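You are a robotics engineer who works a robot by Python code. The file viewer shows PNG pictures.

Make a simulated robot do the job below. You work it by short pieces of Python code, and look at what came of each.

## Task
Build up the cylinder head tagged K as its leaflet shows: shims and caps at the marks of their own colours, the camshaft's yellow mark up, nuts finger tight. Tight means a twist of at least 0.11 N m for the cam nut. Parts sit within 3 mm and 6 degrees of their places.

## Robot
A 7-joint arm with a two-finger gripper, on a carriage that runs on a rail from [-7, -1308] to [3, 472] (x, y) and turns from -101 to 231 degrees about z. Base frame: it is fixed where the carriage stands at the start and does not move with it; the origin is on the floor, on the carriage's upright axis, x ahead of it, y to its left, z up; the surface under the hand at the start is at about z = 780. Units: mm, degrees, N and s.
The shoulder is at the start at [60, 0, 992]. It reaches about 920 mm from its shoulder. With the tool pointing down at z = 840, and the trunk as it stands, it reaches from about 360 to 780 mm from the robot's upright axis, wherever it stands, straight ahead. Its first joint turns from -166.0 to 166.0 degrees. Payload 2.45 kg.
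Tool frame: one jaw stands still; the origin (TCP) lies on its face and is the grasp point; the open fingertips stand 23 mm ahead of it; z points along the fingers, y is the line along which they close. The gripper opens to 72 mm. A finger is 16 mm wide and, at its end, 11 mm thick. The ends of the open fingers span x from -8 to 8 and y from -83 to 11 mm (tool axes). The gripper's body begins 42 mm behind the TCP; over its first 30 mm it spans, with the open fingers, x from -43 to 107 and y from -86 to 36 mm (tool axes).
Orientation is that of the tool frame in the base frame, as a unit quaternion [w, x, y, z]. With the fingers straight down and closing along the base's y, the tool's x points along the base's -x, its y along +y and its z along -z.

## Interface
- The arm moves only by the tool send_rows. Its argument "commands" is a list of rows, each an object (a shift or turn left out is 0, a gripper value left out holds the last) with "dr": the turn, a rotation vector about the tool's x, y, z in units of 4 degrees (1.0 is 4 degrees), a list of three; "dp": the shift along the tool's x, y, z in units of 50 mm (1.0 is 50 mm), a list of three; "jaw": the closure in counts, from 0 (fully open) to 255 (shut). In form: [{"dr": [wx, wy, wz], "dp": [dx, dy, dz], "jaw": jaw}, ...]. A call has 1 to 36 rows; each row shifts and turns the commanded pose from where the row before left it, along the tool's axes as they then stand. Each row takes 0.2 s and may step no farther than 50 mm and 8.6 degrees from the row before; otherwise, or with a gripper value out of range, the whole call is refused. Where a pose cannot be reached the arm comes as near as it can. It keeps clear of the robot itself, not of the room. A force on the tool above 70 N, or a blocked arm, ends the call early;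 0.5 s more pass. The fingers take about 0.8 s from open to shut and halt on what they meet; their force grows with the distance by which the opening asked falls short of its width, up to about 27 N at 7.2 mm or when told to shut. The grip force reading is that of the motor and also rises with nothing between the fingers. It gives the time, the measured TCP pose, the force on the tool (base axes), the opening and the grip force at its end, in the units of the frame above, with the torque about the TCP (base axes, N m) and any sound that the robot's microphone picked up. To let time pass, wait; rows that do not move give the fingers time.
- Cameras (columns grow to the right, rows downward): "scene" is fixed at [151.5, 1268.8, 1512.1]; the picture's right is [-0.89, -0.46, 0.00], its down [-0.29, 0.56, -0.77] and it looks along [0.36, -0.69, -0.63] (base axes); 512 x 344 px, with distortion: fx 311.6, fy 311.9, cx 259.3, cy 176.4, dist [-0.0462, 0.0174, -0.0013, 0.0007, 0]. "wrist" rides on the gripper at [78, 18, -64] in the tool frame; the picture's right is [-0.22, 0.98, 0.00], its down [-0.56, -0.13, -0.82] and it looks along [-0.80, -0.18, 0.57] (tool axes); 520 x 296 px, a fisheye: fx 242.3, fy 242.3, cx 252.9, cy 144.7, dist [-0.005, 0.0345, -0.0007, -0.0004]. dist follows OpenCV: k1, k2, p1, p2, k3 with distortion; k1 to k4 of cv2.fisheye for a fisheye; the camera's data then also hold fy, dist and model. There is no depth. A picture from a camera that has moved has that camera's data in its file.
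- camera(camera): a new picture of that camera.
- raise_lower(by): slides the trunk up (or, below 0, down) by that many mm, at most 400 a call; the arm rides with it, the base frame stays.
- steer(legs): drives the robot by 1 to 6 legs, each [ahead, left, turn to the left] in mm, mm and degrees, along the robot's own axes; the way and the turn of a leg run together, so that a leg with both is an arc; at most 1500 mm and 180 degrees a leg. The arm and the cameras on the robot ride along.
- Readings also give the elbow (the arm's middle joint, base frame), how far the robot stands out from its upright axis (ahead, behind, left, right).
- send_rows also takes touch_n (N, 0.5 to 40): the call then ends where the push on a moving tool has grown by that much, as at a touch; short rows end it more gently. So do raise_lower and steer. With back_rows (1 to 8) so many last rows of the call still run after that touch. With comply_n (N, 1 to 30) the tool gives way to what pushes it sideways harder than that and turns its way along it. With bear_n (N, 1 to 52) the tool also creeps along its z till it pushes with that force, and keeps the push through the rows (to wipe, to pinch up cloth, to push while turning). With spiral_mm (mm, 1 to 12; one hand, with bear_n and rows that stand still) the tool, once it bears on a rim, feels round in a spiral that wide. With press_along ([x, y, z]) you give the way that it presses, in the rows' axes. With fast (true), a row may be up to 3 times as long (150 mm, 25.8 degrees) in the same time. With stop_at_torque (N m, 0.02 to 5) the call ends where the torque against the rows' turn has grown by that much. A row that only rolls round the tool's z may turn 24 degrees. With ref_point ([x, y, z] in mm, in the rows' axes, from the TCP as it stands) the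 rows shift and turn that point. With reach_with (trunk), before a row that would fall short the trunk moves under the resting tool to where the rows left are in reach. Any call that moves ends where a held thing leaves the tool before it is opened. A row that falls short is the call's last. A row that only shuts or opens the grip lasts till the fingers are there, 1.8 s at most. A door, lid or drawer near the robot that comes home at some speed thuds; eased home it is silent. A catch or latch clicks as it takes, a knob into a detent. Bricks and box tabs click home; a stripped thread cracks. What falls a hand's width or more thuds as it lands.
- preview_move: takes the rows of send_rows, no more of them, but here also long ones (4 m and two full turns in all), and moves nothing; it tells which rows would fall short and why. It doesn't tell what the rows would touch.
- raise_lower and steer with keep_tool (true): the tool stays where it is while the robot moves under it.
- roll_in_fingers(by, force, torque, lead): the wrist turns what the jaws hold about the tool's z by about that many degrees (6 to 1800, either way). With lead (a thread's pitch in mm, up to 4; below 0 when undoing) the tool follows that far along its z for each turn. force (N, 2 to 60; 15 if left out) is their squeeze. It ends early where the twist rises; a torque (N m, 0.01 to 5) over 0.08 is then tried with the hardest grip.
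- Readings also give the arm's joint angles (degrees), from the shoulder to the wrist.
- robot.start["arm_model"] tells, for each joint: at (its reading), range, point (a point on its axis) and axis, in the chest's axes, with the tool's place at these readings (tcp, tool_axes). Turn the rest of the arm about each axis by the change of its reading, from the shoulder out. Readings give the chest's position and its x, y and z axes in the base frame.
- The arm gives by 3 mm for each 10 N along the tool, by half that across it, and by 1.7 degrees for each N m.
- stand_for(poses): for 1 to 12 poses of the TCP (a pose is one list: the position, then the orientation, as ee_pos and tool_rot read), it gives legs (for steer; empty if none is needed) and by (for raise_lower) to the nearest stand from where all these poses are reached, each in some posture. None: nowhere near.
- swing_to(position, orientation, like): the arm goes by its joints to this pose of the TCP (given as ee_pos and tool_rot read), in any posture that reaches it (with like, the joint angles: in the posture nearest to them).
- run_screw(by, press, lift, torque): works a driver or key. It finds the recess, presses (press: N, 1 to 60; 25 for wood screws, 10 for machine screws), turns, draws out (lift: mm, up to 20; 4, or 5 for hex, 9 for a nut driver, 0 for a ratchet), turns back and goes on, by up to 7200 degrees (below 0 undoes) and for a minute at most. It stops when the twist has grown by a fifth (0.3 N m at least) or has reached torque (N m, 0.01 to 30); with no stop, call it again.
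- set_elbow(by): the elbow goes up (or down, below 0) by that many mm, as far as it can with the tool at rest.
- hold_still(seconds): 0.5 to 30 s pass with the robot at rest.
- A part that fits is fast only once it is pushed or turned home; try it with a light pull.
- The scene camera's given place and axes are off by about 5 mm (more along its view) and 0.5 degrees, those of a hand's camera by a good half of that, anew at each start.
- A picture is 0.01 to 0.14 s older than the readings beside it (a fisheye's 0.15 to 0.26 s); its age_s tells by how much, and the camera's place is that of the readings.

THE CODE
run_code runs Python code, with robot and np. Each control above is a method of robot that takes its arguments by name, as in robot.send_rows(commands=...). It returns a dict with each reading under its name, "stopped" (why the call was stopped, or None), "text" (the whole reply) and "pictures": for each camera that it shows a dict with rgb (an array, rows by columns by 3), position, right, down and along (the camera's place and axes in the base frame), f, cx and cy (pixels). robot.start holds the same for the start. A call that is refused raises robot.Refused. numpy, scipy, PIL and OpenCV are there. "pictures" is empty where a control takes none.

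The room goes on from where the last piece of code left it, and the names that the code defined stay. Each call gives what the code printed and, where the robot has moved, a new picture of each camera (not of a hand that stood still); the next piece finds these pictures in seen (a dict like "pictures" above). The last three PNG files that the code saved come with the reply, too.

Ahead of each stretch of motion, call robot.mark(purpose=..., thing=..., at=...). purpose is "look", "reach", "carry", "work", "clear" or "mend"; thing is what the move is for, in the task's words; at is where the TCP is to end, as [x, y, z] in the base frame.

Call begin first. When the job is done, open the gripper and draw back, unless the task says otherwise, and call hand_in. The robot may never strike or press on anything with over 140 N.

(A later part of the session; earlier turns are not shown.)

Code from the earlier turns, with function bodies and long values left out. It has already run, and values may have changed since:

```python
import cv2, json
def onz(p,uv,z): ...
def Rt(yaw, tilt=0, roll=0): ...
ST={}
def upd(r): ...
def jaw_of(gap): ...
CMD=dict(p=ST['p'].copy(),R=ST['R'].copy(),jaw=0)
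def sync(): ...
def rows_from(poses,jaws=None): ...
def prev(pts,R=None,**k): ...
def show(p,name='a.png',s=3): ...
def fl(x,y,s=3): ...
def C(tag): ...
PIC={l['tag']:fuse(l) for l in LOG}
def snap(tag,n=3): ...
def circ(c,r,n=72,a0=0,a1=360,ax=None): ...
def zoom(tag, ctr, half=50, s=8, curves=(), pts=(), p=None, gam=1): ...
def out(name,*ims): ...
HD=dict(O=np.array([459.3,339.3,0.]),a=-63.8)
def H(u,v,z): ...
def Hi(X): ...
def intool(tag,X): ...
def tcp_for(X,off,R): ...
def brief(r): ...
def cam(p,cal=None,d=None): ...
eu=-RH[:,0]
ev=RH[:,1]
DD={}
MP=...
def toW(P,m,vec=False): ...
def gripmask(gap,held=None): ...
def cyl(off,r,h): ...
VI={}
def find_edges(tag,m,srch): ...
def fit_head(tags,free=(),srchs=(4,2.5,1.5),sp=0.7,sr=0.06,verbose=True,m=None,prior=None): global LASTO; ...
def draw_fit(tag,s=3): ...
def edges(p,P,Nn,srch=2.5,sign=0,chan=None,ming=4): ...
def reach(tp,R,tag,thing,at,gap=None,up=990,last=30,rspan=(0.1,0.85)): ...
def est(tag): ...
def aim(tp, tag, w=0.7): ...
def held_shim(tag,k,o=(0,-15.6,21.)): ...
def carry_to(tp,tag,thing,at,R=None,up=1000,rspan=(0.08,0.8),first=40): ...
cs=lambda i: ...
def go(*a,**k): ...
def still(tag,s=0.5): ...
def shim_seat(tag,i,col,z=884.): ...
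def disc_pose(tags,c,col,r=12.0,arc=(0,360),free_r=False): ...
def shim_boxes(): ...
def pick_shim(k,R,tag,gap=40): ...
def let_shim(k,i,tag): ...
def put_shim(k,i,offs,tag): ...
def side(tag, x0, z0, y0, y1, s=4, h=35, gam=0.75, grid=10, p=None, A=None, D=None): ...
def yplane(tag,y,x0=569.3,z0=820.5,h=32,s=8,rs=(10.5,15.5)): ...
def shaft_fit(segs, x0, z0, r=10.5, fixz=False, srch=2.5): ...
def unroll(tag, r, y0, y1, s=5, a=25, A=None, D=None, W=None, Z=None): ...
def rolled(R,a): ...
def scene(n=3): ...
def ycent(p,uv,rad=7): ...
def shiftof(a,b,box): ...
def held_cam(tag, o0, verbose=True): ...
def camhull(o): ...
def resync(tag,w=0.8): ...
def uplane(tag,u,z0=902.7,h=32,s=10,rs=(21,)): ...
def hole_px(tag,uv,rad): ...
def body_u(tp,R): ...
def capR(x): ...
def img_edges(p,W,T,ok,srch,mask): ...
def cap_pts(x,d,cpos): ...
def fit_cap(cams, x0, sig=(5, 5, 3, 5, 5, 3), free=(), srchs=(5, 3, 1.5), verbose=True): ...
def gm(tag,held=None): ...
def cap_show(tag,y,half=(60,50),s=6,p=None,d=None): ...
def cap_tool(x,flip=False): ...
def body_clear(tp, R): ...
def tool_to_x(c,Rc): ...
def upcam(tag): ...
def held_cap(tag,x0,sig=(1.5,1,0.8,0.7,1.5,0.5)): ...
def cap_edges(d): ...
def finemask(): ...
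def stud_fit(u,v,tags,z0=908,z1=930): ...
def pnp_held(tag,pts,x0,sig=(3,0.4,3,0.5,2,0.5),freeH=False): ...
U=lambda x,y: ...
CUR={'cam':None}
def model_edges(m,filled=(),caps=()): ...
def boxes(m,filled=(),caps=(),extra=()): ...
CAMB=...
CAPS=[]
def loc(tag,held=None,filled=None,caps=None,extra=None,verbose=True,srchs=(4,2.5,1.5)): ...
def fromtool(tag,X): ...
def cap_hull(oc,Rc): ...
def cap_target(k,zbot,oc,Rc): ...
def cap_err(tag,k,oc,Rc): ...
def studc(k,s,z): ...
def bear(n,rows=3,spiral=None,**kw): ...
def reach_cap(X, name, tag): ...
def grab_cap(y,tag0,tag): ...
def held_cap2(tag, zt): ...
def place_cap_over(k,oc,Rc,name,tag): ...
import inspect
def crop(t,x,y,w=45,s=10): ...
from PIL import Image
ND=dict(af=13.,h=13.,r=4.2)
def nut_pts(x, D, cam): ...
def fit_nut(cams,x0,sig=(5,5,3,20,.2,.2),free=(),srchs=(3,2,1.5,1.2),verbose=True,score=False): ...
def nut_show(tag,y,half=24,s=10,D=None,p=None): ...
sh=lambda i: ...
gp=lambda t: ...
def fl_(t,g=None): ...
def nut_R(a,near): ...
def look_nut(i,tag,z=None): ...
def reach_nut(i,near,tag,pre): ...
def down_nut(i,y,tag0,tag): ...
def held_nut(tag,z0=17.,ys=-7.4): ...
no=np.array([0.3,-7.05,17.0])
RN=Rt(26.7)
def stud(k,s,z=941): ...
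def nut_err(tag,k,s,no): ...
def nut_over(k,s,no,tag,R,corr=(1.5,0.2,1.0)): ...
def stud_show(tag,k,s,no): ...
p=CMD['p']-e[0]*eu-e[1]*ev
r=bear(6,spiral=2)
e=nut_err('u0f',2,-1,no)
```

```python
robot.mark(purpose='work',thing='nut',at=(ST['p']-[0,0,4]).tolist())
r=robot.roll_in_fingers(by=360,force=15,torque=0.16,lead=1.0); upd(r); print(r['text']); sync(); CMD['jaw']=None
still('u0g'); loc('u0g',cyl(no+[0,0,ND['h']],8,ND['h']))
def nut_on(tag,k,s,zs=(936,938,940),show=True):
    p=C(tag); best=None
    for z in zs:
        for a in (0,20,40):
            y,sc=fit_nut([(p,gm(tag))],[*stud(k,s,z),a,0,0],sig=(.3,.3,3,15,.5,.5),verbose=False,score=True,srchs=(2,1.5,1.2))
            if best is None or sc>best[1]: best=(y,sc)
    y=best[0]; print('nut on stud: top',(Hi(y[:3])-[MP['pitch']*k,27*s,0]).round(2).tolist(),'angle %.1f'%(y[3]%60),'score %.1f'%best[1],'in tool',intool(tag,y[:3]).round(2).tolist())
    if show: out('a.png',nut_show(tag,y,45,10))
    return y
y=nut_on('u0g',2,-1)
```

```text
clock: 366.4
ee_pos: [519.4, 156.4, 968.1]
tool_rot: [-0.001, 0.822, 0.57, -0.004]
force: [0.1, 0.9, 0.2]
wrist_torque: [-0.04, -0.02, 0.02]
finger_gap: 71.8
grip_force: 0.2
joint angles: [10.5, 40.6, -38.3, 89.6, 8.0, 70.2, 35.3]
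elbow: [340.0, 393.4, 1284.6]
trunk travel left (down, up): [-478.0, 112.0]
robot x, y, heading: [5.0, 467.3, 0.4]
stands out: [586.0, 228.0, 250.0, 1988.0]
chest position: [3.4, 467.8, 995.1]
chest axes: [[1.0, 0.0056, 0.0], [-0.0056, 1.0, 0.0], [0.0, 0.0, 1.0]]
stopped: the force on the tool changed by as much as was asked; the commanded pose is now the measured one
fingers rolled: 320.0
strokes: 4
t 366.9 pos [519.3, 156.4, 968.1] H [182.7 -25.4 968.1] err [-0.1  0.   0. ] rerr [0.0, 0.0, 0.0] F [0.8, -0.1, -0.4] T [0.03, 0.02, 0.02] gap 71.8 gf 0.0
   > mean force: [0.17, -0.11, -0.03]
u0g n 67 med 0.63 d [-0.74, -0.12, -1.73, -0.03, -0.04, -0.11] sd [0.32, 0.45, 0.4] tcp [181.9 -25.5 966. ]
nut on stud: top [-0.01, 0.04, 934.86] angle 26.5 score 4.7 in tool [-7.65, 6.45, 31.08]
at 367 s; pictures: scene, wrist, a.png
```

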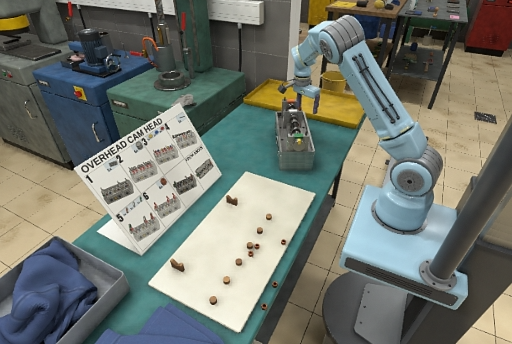

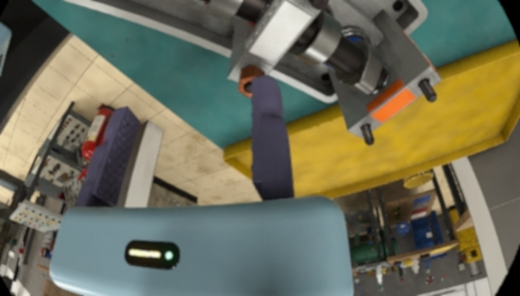

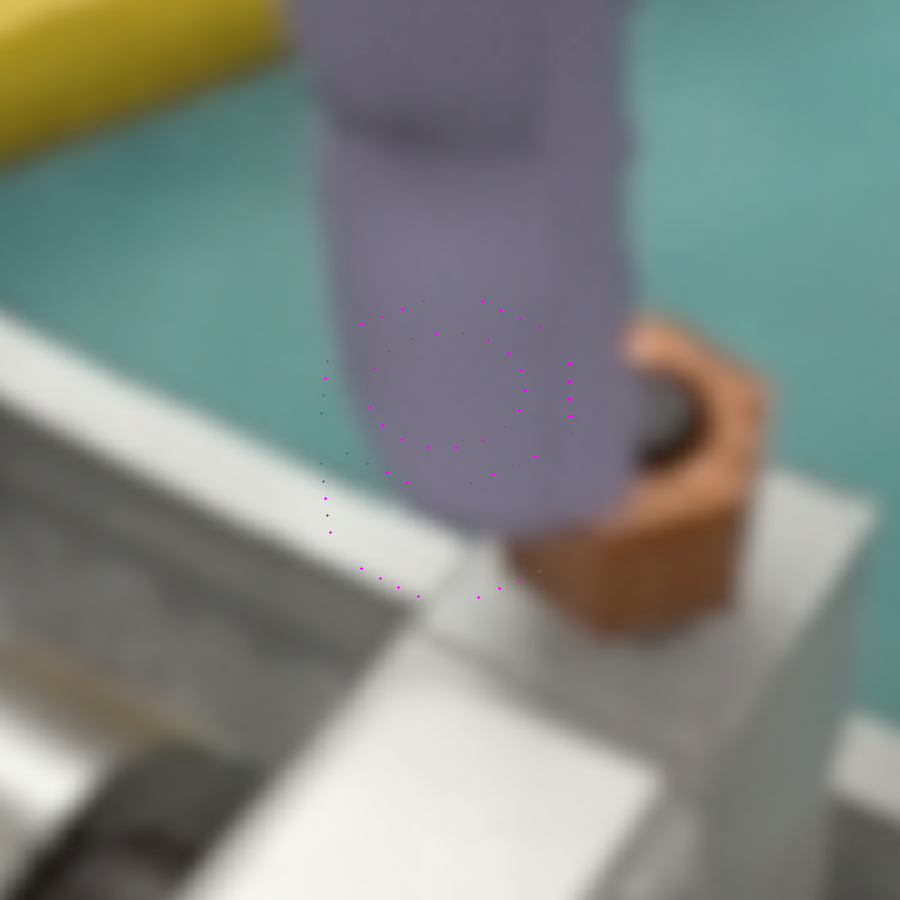

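```python
print(HD)
show(PIC['u0g'],'a.png')
ps=[robot.camera(camera='scene')['pictures']['scene'] for i in range(6)]
S5=dict(ps[-1]); S5['rgb']=np.mean([q['rgb'] for q in ps],0).round().astype(np.uint8); PIC['S5']=S5
def sc(t): return cv2.resize(PIC[t]['rgb'][80:185,255:335],None,fx=9,fy=9,interpolation=cv2.INTER_CUBIC)
out('b.png',sc('S4'),sc('S5'))
```

```text
{'O': array([460. , 331.1,   0. ]), 'a': np.float64(-63.330209534354196)}
at 367 s; pictures: a.png, b.png
```

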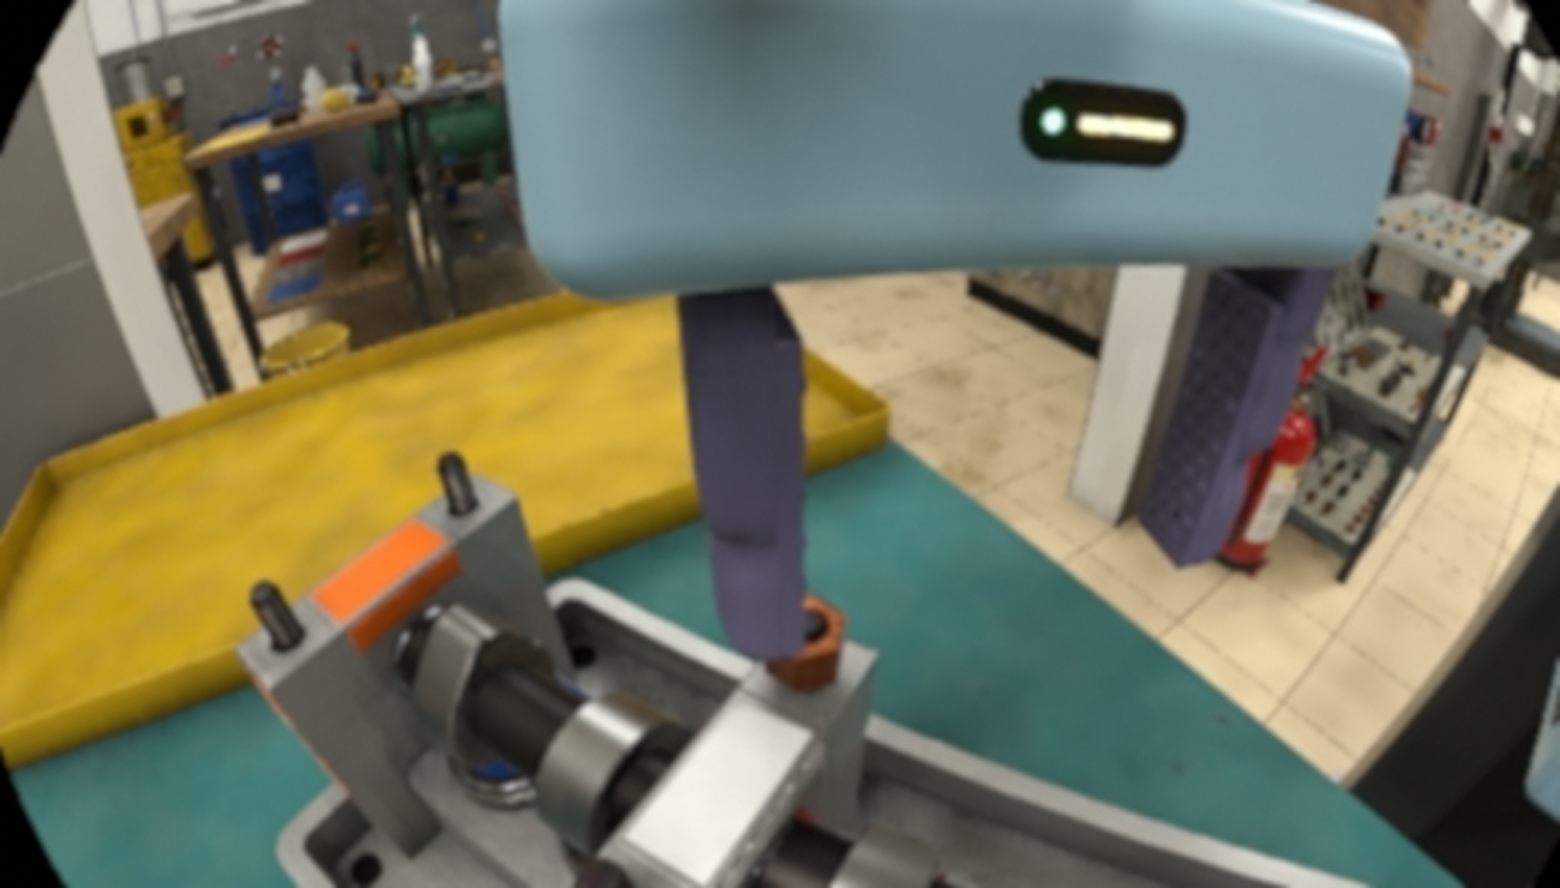

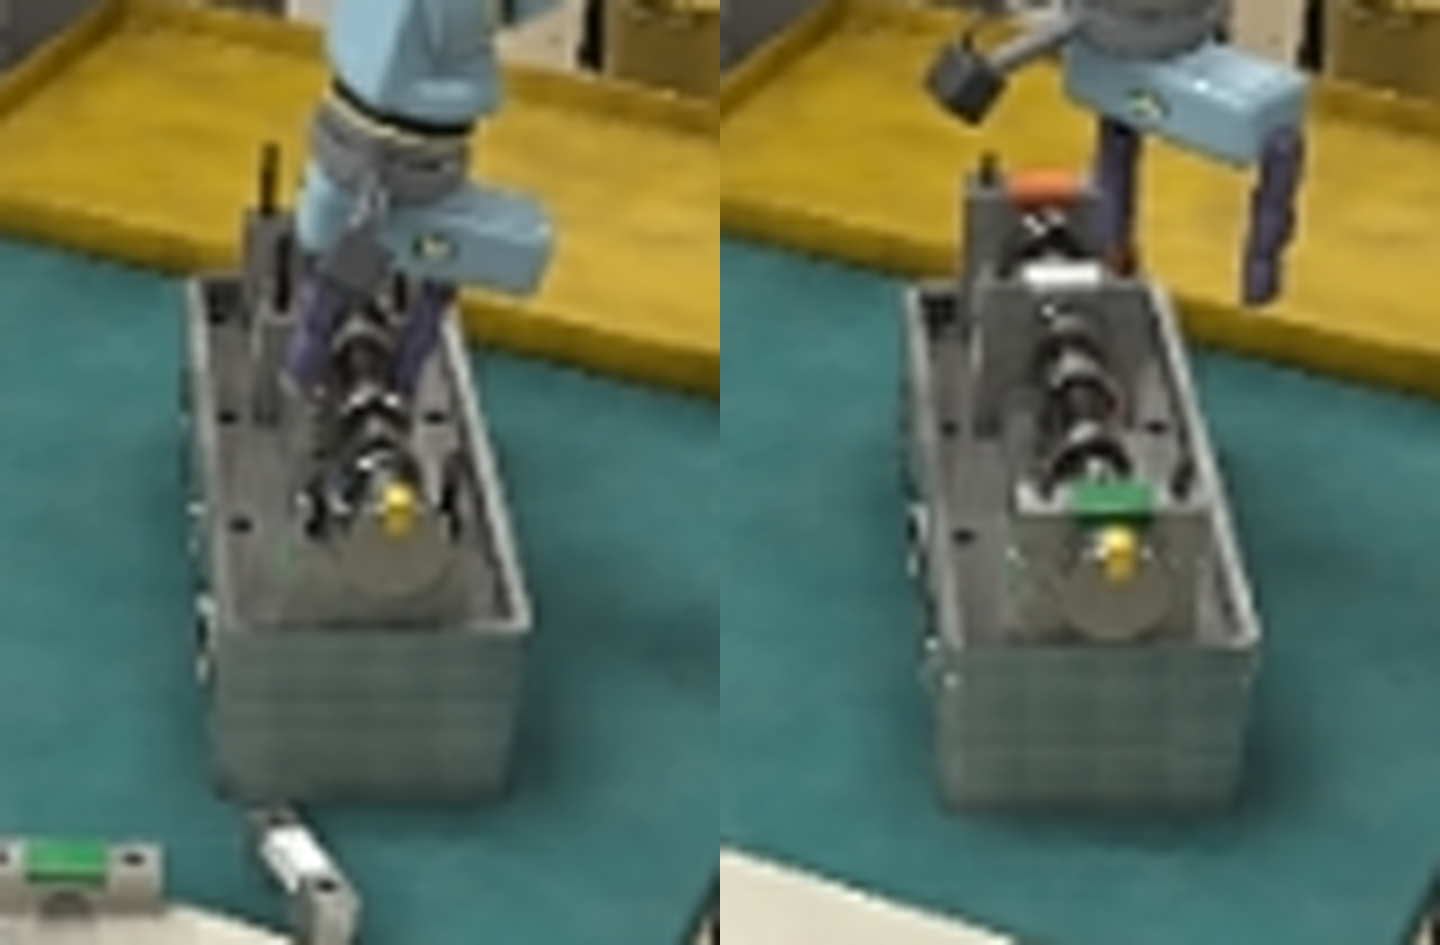

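```python
DD['u0g']=np.zeros(6); p=C('u0g')
for nm,xy,z,ref in [('orange far tip',(267,593),940.5,(287.7,27)),('orange near tip',(452,463),940.5,(287.7,-27)),('white near tip',(812,625),940.5,(191.8,-27)),('orange far base',(287,637),926,(287.7,27)),('orange near base',(461,503),926,(287.7,-27))]:
    X=onz(p,fl(*xy),z); print(nm,Hi(X),Hi(X)[:2]-ref,'tool',intool('u0g',X))
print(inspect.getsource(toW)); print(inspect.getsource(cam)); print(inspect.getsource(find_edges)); print(MP)
import re
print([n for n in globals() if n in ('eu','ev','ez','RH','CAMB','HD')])
```

```text
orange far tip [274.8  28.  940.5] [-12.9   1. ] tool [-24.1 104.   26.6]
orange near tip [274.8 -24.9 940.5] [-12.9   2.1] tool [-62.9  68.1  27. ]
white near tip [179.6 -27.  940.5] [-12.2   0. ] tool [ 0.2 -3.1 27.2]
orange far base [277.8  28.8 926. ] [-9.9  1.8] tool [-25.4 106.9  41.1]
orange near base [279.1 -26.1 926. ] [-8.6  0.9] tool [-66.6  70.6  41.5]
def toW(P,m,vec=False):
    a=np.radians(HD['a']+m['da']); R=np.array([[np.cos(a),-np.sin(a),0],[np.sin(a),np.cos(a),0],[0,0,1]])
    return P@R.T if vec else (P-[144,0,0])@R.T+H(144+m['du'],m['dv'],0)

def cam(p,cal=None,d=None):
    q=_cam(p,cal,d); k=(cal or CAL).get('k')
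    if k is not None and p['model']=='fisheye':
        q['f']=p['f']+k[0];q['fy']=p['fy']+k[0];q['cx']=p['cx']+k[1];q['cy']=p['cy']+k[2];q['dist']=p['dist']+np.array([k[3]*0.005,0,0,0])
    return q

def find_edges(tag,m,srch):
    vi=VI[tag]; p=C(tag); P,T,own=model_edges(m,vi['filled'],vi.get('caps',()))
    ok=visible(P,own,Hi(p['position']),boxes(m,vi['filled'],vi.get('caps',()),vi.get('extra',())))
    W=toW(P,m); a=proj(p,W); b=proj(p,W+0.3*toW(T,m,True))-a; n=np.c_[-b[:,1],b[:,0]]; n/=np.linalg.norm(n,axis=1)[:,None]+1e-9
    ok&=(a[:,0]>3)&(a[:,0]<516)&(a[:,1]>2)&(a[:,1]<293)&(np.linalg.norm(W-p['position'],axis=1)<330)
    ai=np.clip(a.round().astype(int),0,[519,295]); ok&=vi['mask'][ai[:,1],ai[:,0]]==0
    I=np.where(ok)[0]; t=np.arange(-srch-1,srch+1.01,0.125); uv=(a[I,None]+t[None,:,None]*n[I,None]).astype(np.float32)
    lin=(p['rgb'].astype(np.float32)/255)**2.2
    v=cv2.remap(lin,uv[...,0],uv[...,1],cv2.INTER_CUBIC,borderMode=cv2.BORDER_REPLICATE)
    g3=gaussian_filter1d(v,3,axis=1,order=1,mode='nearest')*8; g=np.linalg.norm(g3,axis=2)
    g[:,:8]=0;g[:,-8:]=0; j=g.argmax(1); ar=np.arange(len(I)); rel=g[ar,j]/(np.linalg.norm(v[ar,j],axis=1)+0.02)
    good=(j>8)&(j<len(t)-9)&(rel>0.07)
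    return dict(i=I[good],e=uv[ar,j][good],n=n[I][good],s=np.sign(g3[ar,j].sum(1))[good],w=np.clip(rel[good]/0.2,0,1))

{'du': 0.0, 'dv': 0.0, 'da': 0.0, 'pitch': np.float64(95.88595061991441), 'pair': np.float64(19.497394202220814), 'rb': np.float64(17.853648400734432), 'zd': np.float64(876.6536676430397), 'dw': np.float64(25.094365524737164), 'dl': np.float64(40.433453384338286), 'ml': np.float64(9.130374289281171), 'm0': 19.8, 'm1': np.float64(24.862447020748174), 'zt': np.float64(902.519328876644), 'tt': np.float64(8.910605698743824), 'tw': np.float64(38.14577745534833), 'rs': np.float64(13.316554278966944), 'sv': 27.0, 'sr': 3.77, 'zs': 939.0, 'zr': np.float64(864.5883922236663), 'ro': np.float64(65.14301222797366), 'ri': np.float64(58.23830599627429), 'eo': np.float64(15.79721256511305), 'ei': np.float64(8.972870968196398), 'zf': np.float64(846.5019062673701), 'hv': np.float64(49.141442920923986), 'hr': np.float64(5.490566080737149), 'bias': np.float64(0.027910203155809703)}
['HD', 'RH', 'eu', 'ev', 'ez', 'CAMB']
at 367 s; pictures: none, as the robot has not moved
```

```python
HD0=dict(O=HD['O'].copy(),a=HD['a'])
def set_head(m):
    global eu,ev
    O=toW(np.array([[0,0,0.]]),m)[0]; HD['O']=O; HD['a']=HD['a']+m['da']
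    a=np.radians(HD['a']); eu=np.array([np.cos(a),np.sin(a),0]); ev=np.array([-np.sin(a),np.cos(a),0]); print('head',HD)
m=dict(MP); m['du']=-10.5; m['dv']=0.5; m['da']=0.3; set_head(m)
DD['u0g']=np.zeros(6); CUR['cam']=Hi(C('u0g')['position'])
VI['u0g']=dict(mask=gripmask(71.8,None),filled=tuple(range(6)),caps=tuple(CAPS),extra=CAMB)
for it in range(2):
    m=fit_head(['u0g'],free=('du','dv','da'),srchs=(6,4,2.5,1.5),sp=0.6,sr=0.06); set_head(m)
Image.fromarray(np.ascontiguousarray(draw_fit('u0g'))).save('b.png')
y=nut_on('u0g',2,-1,zs=(936,938,940))
```

```text
head {'O': array([455. , 340.3,   0. ]), 'a': np.float64(-63.0302095343542)}
{'du': (-0.7, 0.59), 'dv': (-0.63, 0.6), 'da': (0.46, 0.09)}
u0g n 100 med 0.21 d [0.14, -0.05, -0.65, 0.01, 0.01, 0.0] sd [0.56, 0.56, 0.23] tcp [192.6 -25.4 967. ]
head {'O': array([453.1, 340.2,   0. ]), 'a': np.float64(-62.572705693347594)}
{'du': (-0.12, 0.59), 'dv': (-0.09, 0.6), 'da': (0.0, 0.09)}
u0g n 101 med 0.21 d [0.02, -0.01, -0.65, 0.01, 0.01, 0.0] sd [0.56, 0.56, 0.23] tcp [193.  -25.3 967. ]
head {'O': array([453. , 340.2,   0. ]), 'a': np.float64(-62.57003273370627)}
nut on stud: top [-0.04, -0.02, 939.26] angle 20.4 score 20.6 in tool [-0.32, -2.08, 27.79]
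at 367 s; pictures: b.png, a.png
```

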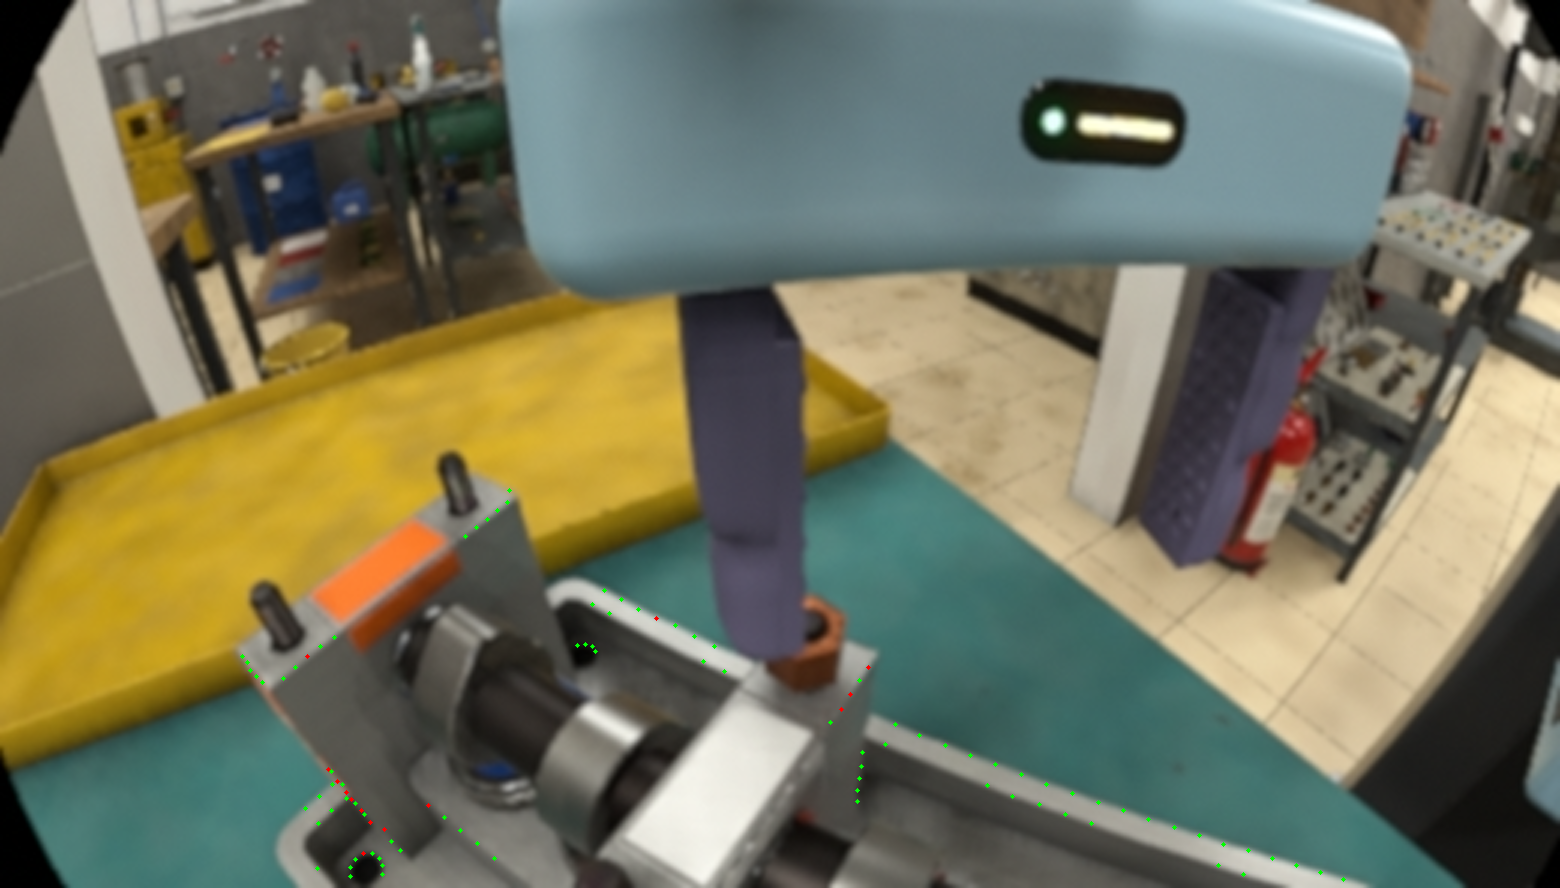

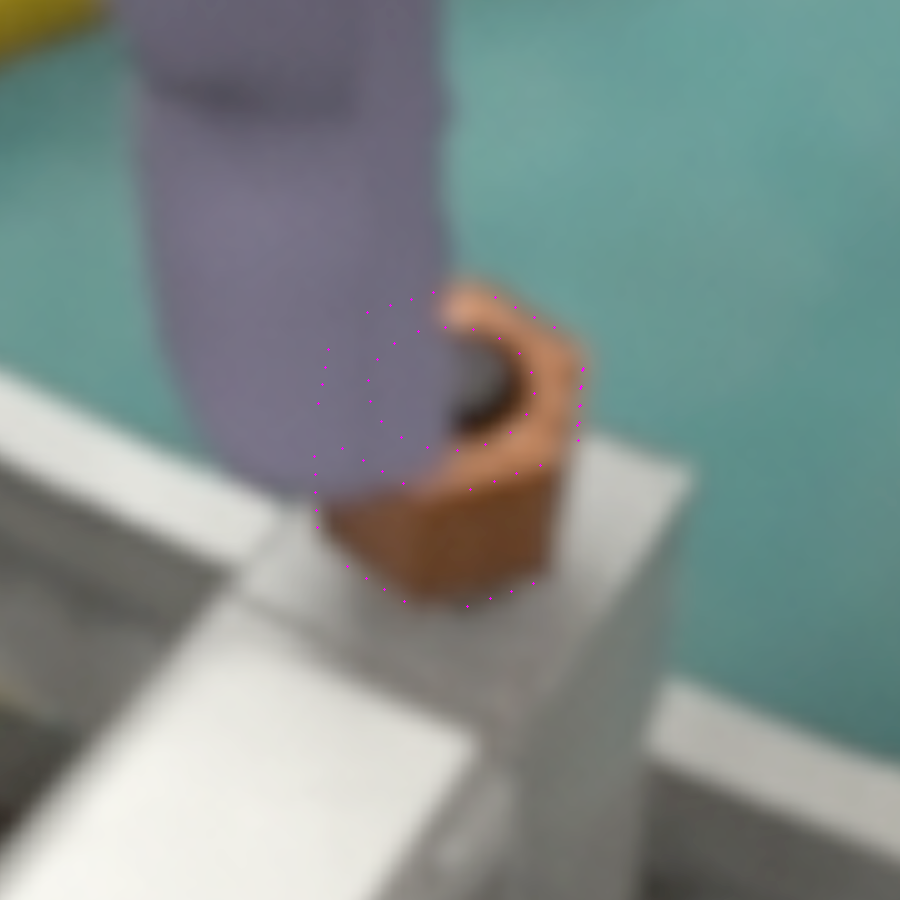

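```python
def yaw_of(R): return np.degrees(np.arctan2(-R[1,0],-R[0,0]))
print(yaw_of(ST['R']), ST['r']['joint angles'], [j['range'] for j in robot.start['arm_model']['joints']] if 'joints' in robot.start['arm_model'] else robot.start['arm_model'])
for kw,rows in [(dict(ref_point=[0,-6.2,20]),[dict(dr=[0,0,-5.5])]*8),(dict(ref_point=[0,-6.2,20]),[dict(dr=[0,0,-5.5],dp=[0,0,0.002])]*8),({},[dict(dr=[0,0,-5.5],dp=[0.04,0,0])]*8)]:
    try: print(robot.preview_move(commands=rows,**kw)['text'])
    except Exception as ex: print('ERR',ex)
```

```text
-110.52178441561895 [10.5, 40.6, -38.3, 89.6, 8.0, 70.2, 35.3] {'at': [5.73, 16.49, 31.96, 87.81, -36.79, 93.44, -0.97], 'range': [[-164.0, 164.0], [-84.0, 118.0], [-147.0, 147.0], [2.0, 147.0], [-164.0, 164.0], [-164.0, 164.0], [-172.0, 172.0]], 'point': [[60.0, 0.0, -168.4], [60.0, 0.0, 0.0], [94.4, -3.4, 116.8], [207.6, 5.6, 380.0], [307.6, 49.9, 395.8], [499.9, 147.8, 350.9], [500.0, 147.9, 280.9]], 'axis': [[0.0, 0.0, -1.0], [0.0998, 0.995, 0.0], [0.2824, -0.0283, 0.9589], [-0.4204, 0.8948, 0.1502], [0.8724, 0.4442, -0.204], [0.0155, 0.8662, -0.4995], [0.0009, 0.0007, -1.0]], 'slides': [False, False, False, False, False, False, False], 'tcp': [500.1, 147.9, 169.3], 'tool_axes': [[-1.0, 0.0004, -0.0009], [0.0004, 1.0, 0.0007], [0.0009, 0.0007, -1.0]]}
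every row is in reach
every row is in reach
every row is in reach
at 367 s; pictures: scene, wrist
```

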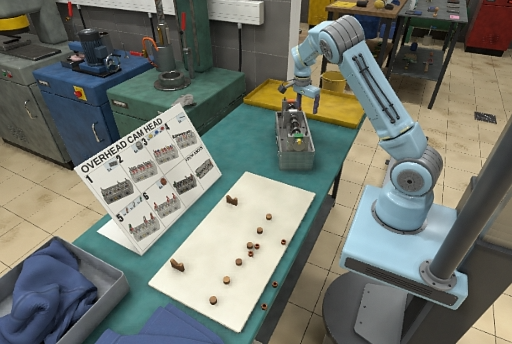

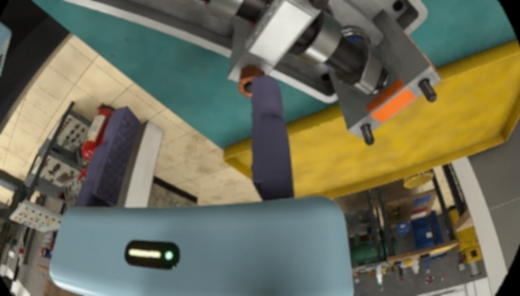

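```python
CO=np.array([-0.2,-0.9,0])   # camera-derived minus true tool coordinates
def pose_ax(ax,yaw,oy,z,ox=0):
    R=Rt(yaw); p=np.array([ax[0],ax[1],0.])-R@np.array([ox,oy,0]); p[2]=z; return p,R
def run(poses,jaws=None,tag=None,hold=0,**kw):
    poses=list(poses)+[poses[-1]]*hold
    if jaws is not None: jaws=list(jaws)+[None]*(len(poses)-len(jaws))
    assert len(poses)<=36,len(poses)
    r=robot.send_rows(commands=rows_from(poses,jaws),**kw); upd(r)
    CMD['p'],CMD['R']=poses[-1][0].copy(),poses[-1][1].copy()
    if r['stopped'] or 'bear_n' in kw or 'comply_n' in kw: print('(stopped or yielding)')
    brief(r); print('yaw %.1f'%yaw_of(ST['R']),'joints',r['joint angles'],r.get("joints allow a turn about the tool's z of"))
    if tag: snap(tag)
    return r
def ease(total,mx,ramp=2):
    n=2
    while True:
        k=np.arange(n)+.5; w=np.minimum(1,np.minimum(k,n-k)/min(ramp,n/2)); u=np.cumsum(w)/w.sum()
        if np.diff(np.r_[0,u]).max()*abs(total)<=mx: return u
        n+=1
AX=(CMD['p']+CMD['R']@(intool('u0g',y[:3])-CO)*1.0)[:2]; y0=yaw_of(CMD['R']); z0=CMD['p'][2]
zg=z0-(27.8-18.5); oy0=-1.2
robot.mark(purpose='mend',thing='nut',at=pose_ax(AX,50.4,-10.6,zg)[0].tolist())
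u=ease(50.4-y0,8.4)
P=[pose_ax(AX,y0+(50.4-y0)*t,oy0+(-10.6-oy0)*t,z0+3*min(1,t*8)-3*max(0,(t-0.8)*5)) for t in u]
r=run(P,jaws=[jaw_of(21.6)],tag='u0h',hold=3)
loc('u0h',cyl([0,-11,37],8,10)); y=nut_on('u0h',2,-1,zs=(938,940))
```

```text
t 371.9 pos [509.9, 164.4, 966.7] H [182.3 -30.5 966.7] err [ 0.   1.  -1.4] rerr [-0.1, -0.05, 0.27] F [-0.8, 0.4, -0.9] T [0.02, -0.02, 0.01] gap 21.7 gf 0.1
   > mean force: [0.07, -0.19, -0.12]
yaw 50.7 joints [38.4, 34.0, 5.7, 92.8, -20.9, 62.5, -98.5] [360.0, -100.0]
u0h n 220 med 0.28 d [-2.42, -0.43, -0.63, 0.02, 0.03, -0.0] sd [0.24, 0.21, 0.18] tcp [181.4 -32.6 966.3]
nut on stud: top [-0.13, -0.13, 939.88] angle 6.6 score 34.2 in tool [-1.02, -11.53, 26.39]
at 372 s; pictures: scene, wrist, a.png
```

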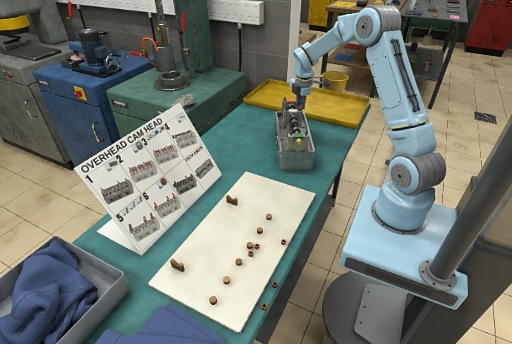

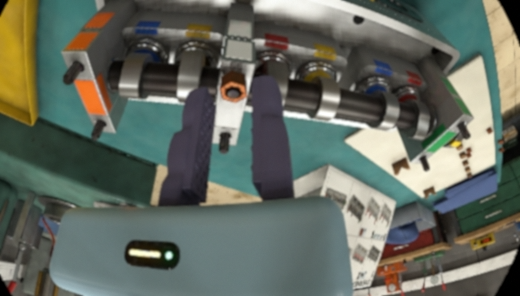

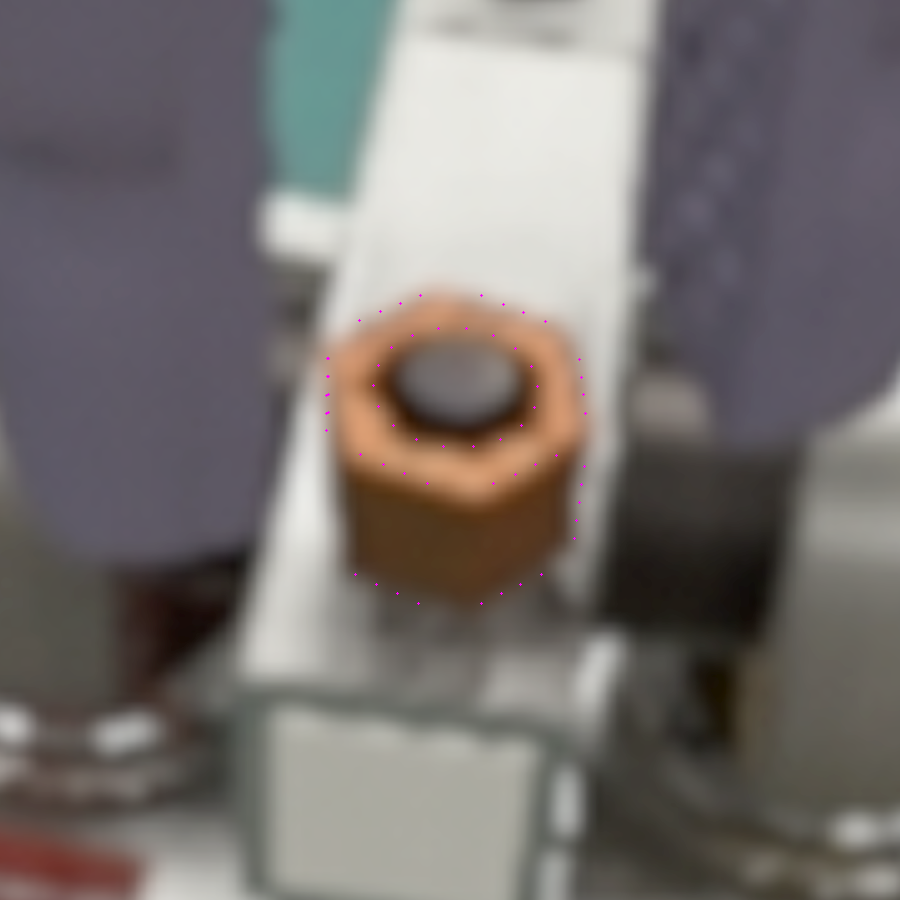

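```python
it=intool('u0h',y[:3]); AX=(CMD['p']+CMD['R']@(it-CO))[:2]; zg=CMD['p'][2]-(it[2]-18.5); y0=50.4; y1=36.6; z0=CMD['p'][2]
robot.mark(purpose='reach',thing='nut',at=pose_ax(AX,y1,-6.4,zg)[0].tolist())
P=[pose_ax(AX,y0+(y1-y0)*t,oy,z0+(zg-z0)*t) for t,oy in [(0.2,-10.6),(0.55,-10.2),(0.85,-9.4),(1,-8.2),(1,-7.0),(1,-6.7)]]
r=run(P,hold=3,tag='u0i')
loc('u0i',cyl([0,-7.5,28],8,10)); y=nut_on('u0i',2,-1,zs=(939,940))
```

```text
t 373.8 pos [513.1, 164.4, 959.7] H [183.7 -27.6 959.7] err [-1.5  1.8 -0.5] rerr [0.14, -0.07, 0.49] F [-0.1, 0.2, -0.1] T [0.02, 0.01, 0.03] gap 21.7 gf 0.1
   > mean force: [-0.34, -0.34, 0.31]
yaw 37.1 joints [35.9, 34.9, 2.4, 92.4, -18.3, 61.7, -86.2] [360.0, -110.0]
u0i n 199 med 0.38 d [-1.75, -0.4, -1.6, 0.01, 0.0, -0.05] sd [0.22, 0.21, 0.17] tcp [183.6 -28.9 957.8]
nut on stud: top [-0.01, -0.08, 939.63] angle 16.5 score 18.6 in tool [-0.37, -8.4, 18.16]
at 374 s; pictures: scene, wrist, a.png
```

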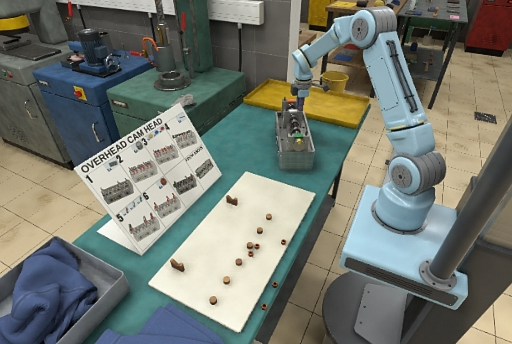

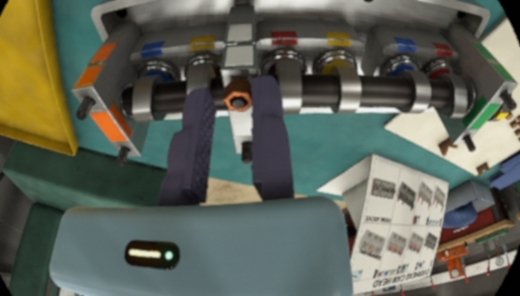

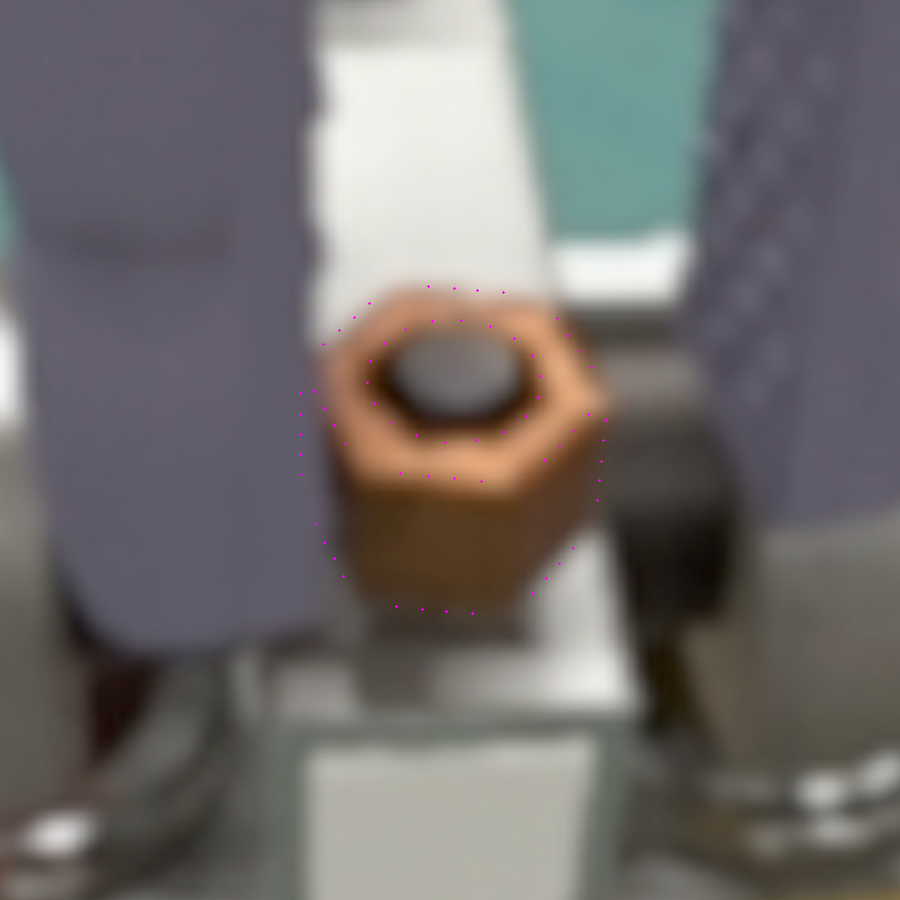

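```python
robot.mark(purpose='work',thing='nut',at=ST['p'].tolist())
r=robot.send_rows(commands=[dict(jaw=255),dict(),dict(),dict()],comply_n=2); upd(r); print(r['text']); CMD['jaw']=255
snap('u0j'); loc('u0j',cyl([0,-7.5,28],8,10)); y=nut_on('u0j',2,-1,zs=(939,940))
```

```text
clock: 375.2
ee_pos: [515.0, 161.8, 957.9]
tool_rot: [0.0, -0.318, 0.948, 0.0]
force: [2.3, -3.1, 0.1]
mean force: [1.99, -2.44, -0.16]
wrist_torque: [-0.06, 0.0, 0.02]
finger_gap: 11.9
grip_force: 26.7
joint angles: [35.9, 35.0, 2.4, 92.3, -18.3, 61.6, -86.2]
elbow: [279.2, 316.2, 1305.0]
joints allow a turn about the tool's z of: [360.0, -110.0]
trunk travel left (down, up): [-478.0, 112.0]
robot x, y, heading: [5.0, 467.3, 0.4]
stands out: [575.0, 228.0, 250.0, 1988.0]
chest position: [3.5, 467.6, 995.3]
chest axes: [[1.0, 0.0056, -0.0001], [-0.0056, 1.0, 0.0002], [0.0001, -0.0002, 1.0]]
u0j n 197 med 0.42 d [-2.48, 0.06, -0.44, 0.02, 0.02, -0.02] sd [0.23, 0.2, 0.17] tcp [185.1 -28.7 957.5]
nut on stud: top [-0.13, 0.0, 939.5] angle 10.4 score 8.0 in tool [-0.53, -6.72, 17.99]
at 375 s; pictures: scene, wrist, a.png
```

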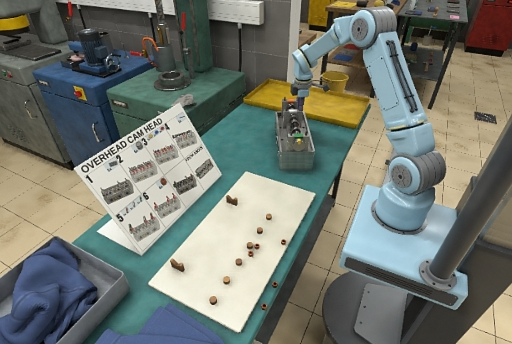

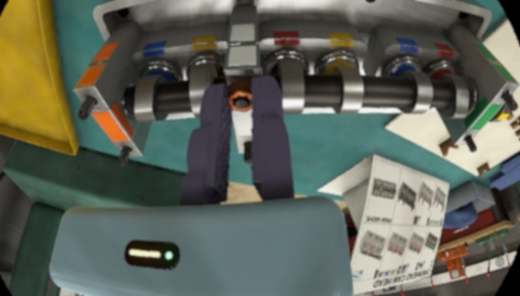

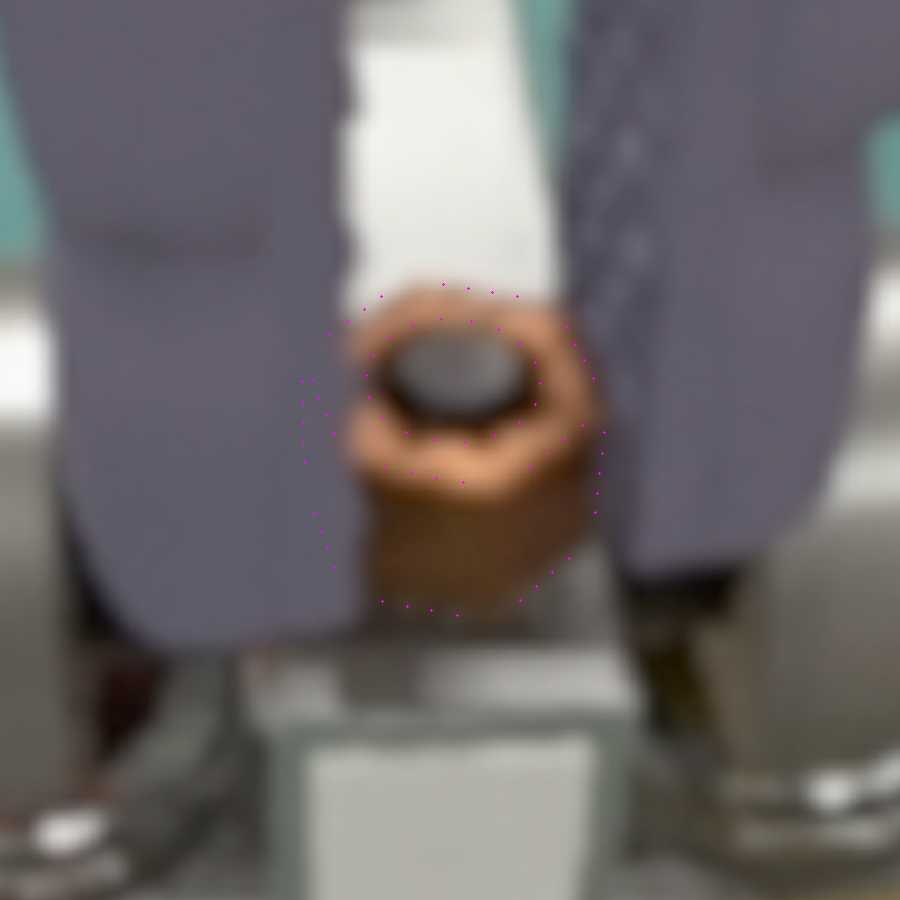

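```python
def tq(r,ref):
    T=np.array(r['wrist_torque']); F=np.array(r.get('mean force',r['force'])); return (T-np.cross(ST['R']@np.array(ref)/1000,F))[2]
def turn(by,ref,mx=12,hold=0,lead=0,**kw):
    d=np.diff(np.r_[0,ease(by,mx)])*by
    rows=[dict(dr=[0,0,x/4],**({'dp':[0,0,lead*x/360/50]} if lead else {})) for x in d]+[dict()]*hold
    r=robot.send_rows(commands=rows,ref_point=list(map(float,ref)),**kw); upd(r); sync(); brief(r)
    print('yaw %.1f'%yaw_of(ST['R']),'twist on the nut %.3f'%tq(r,ref),'F tool',(ST['R'].T@np.array(r.get('mean force',r['force']))).round(1),'axis',Hi(ST['p']+ST['R']@np.array([ref[0],ref[1],0])),'joints',r['joint angles'])
    return r
REF=[-0.3,-6.0,0]
print('axis',Hi(ST['p']+ST['R']@np.array(REF)))
robot.mark(purpose='work',thing='nut',at=(ST['p']-[0,0,1]).tolist())
try: r=turn(120,REF,mx=12,hold=3,bear_n=3,stop_at_torque=0.2)
except robot.Refused as ex: print('refused',ex)
```

```text
axis [192.8 -25.8 957.9]
t 378.6 pos [524.9, 158.8, 956.9] H [194.1 -19.7 956.9] err [0. 0. 0.] rerr [0.0, 0.0, 0.0] F [1.7, -3.3, 3.4] T [0.02, 0.05, 0.0] gap 11.9 gf 26.3
   > mean force: [0.98, -2.51, 3.7]
yaw -83.4 twist on the nut -0.016 F tool [-2.6  0.7 -3.7] axis [192.3 -25.5 956.9] joints [15.7, 39.4, -29.1, 89.6, 3.6, 66.5, 14.2]
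at 379 s; pictures: scene, wrist
```

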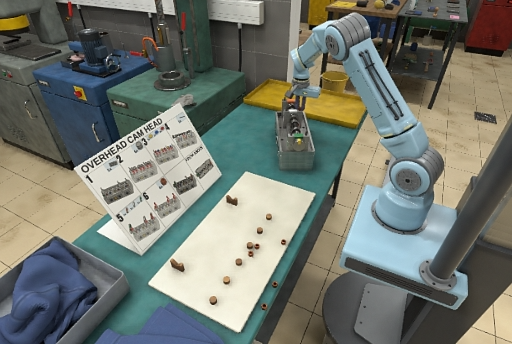

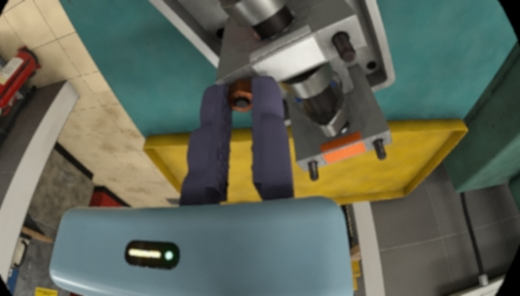

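```python
r=turn(120,REF,mx=12,hold=3,bear_n=3,stop_at_torque=0.2)
snap('u0k'); loc('u0k',cyl([0,-7.5,28],8,10)); y=nut_on('u0k',2,-1,zs=(938,939,940))
```

```text
t 382.0 pos [516.1, 151.2, 957.8] H [196.8 -31.  957.8] err [0. 0. 0.] rerr [0.0, 0.0, 0.0] F [-0.5, -4.0, 2.6] T [0.04, -0.01, 0.0] gap 11.9 gf 26.8
   > mean force: [0.28, -3.25, 2.13]
yaw 156.5 twist on the nut 0.008 F tool [ 1.6  2.9 -2.1] axis [192.8 -26.6 957.8] joints [-0.6, 51.6, -62.7, 90.5, 25.3, 81.1, 108.5]
u0k n 104 med 0.16 d [-1.05, -1.45, -0.58, 0.02, 0.06, 0.09] sd [0.28, 0.23, 0.26] tcp [197.4 -31.7 957.2]
nut on stud: top [0.09, -0.21, 937.97] angle 5.6 score 7.2 in tool [-1.53, -7.04, 19.24]
at 382 s; pictures: scene, wrist, a.png
```

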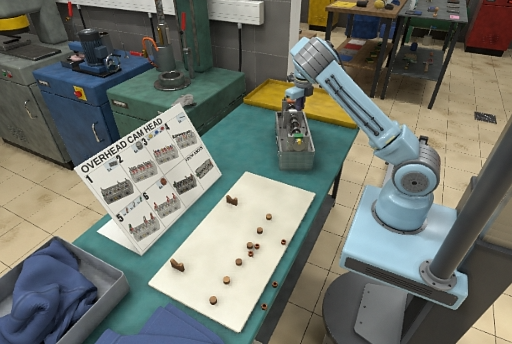

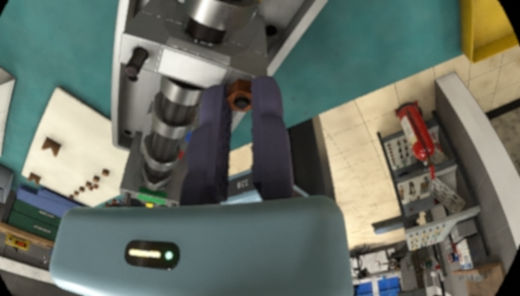

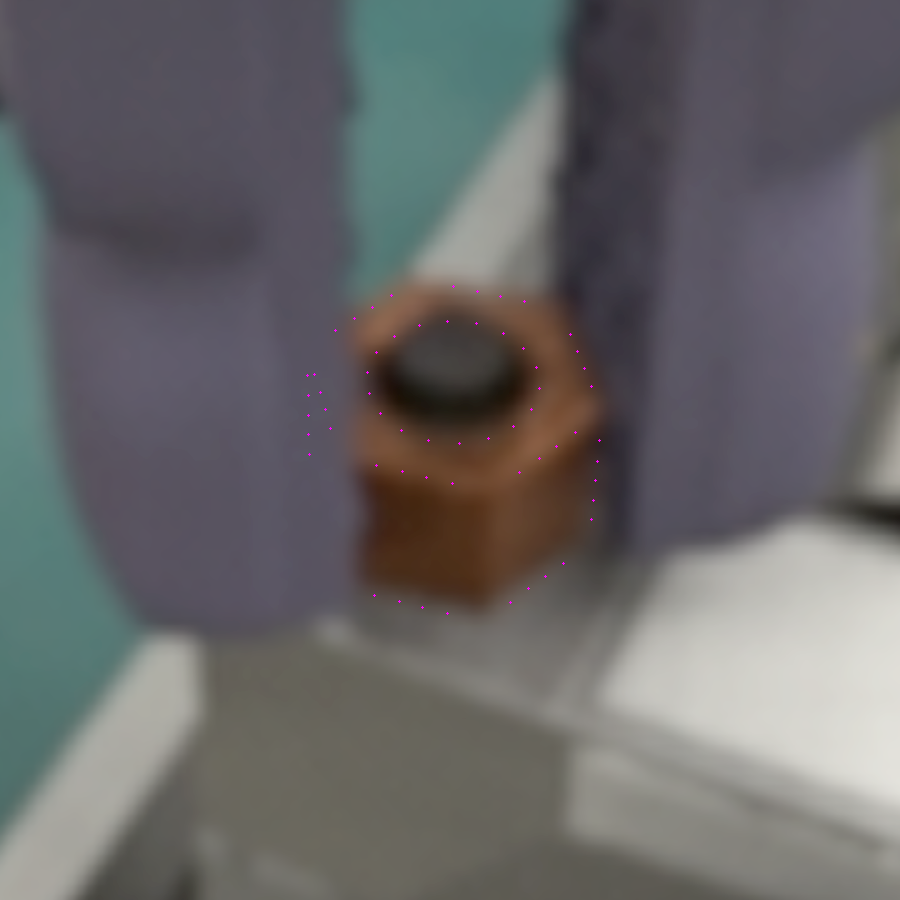

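```python
GO=24.
def rewind(by,ref,dz=0,mx=20):
    # ref: the nut's axis in true tool coordinates now; ends with it at (0,-6.6)
    oy=-GO/2; s1=np.array([ref[0],ref[1]-oy,-2.0]); s2=np.array([0,oy+6.6,2.0+dz])
    d=np.diff(np.r_[0,ease(by,mx)])*by
    rows=[dict(jaw=jaw_of(GO))]+[dict(dp=(s1*f/50).tolist()) for f in (0.55,0.45)]+[dict(dr=[0,0,-x/4]) for x in d]+[dict(dp=(s2*f/50).tolist()) for f in (0.5,0.35,0.15)]
    r=robot.send_rows(commands=rows,ref_point=[0,oy,0]); upd(r); sync(); brief(r); print('yaw %.1f'%yaw_of(ST['R']),r['joint angles']); return r
def close_on():
    r=robot.send_rows(commands=[dict(jaw=255),dict(),dict()],comply_n=2); upd(r); sync(); CMD['jaw']=255; brief(r); return r
def where(tag,k,s,show=False):
    snap(tag); loc(tag,cyl([0,-7.5,28],8,10)); it=intool(tag,stud(k,s,938)); print('stud in tool',it.round(2).tolist())
    if show: out('a.png',zoom(tag,stud(k,s,934),45,10,[circ(stud(k,s,940.5),3.4,16)],gam=0.7))
    return it
r=rewind(300,[-0.6,-6.0,0])
r=robot.hold_still(seconds=0.5); upd(r); it=where('u0l',2,-1,True)
```

```text
Traceback (most recent call last):
  File "code132", line 14, in <module>
    r=rewind(300,[-0.6,-6.0,0])
  File "code132", line 7, in rewind
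    r=robot.send_rows(commands=rows,ref_point=[0,oy,0]); upd(r); sync(); brief(r); print('yaw %.1f'%yaw_of(ST['R']),r['joint angles']); return r
Refused: row 5 steps farther than a row can; nothing moved
at 382 s; pictures: scene, wrist
```

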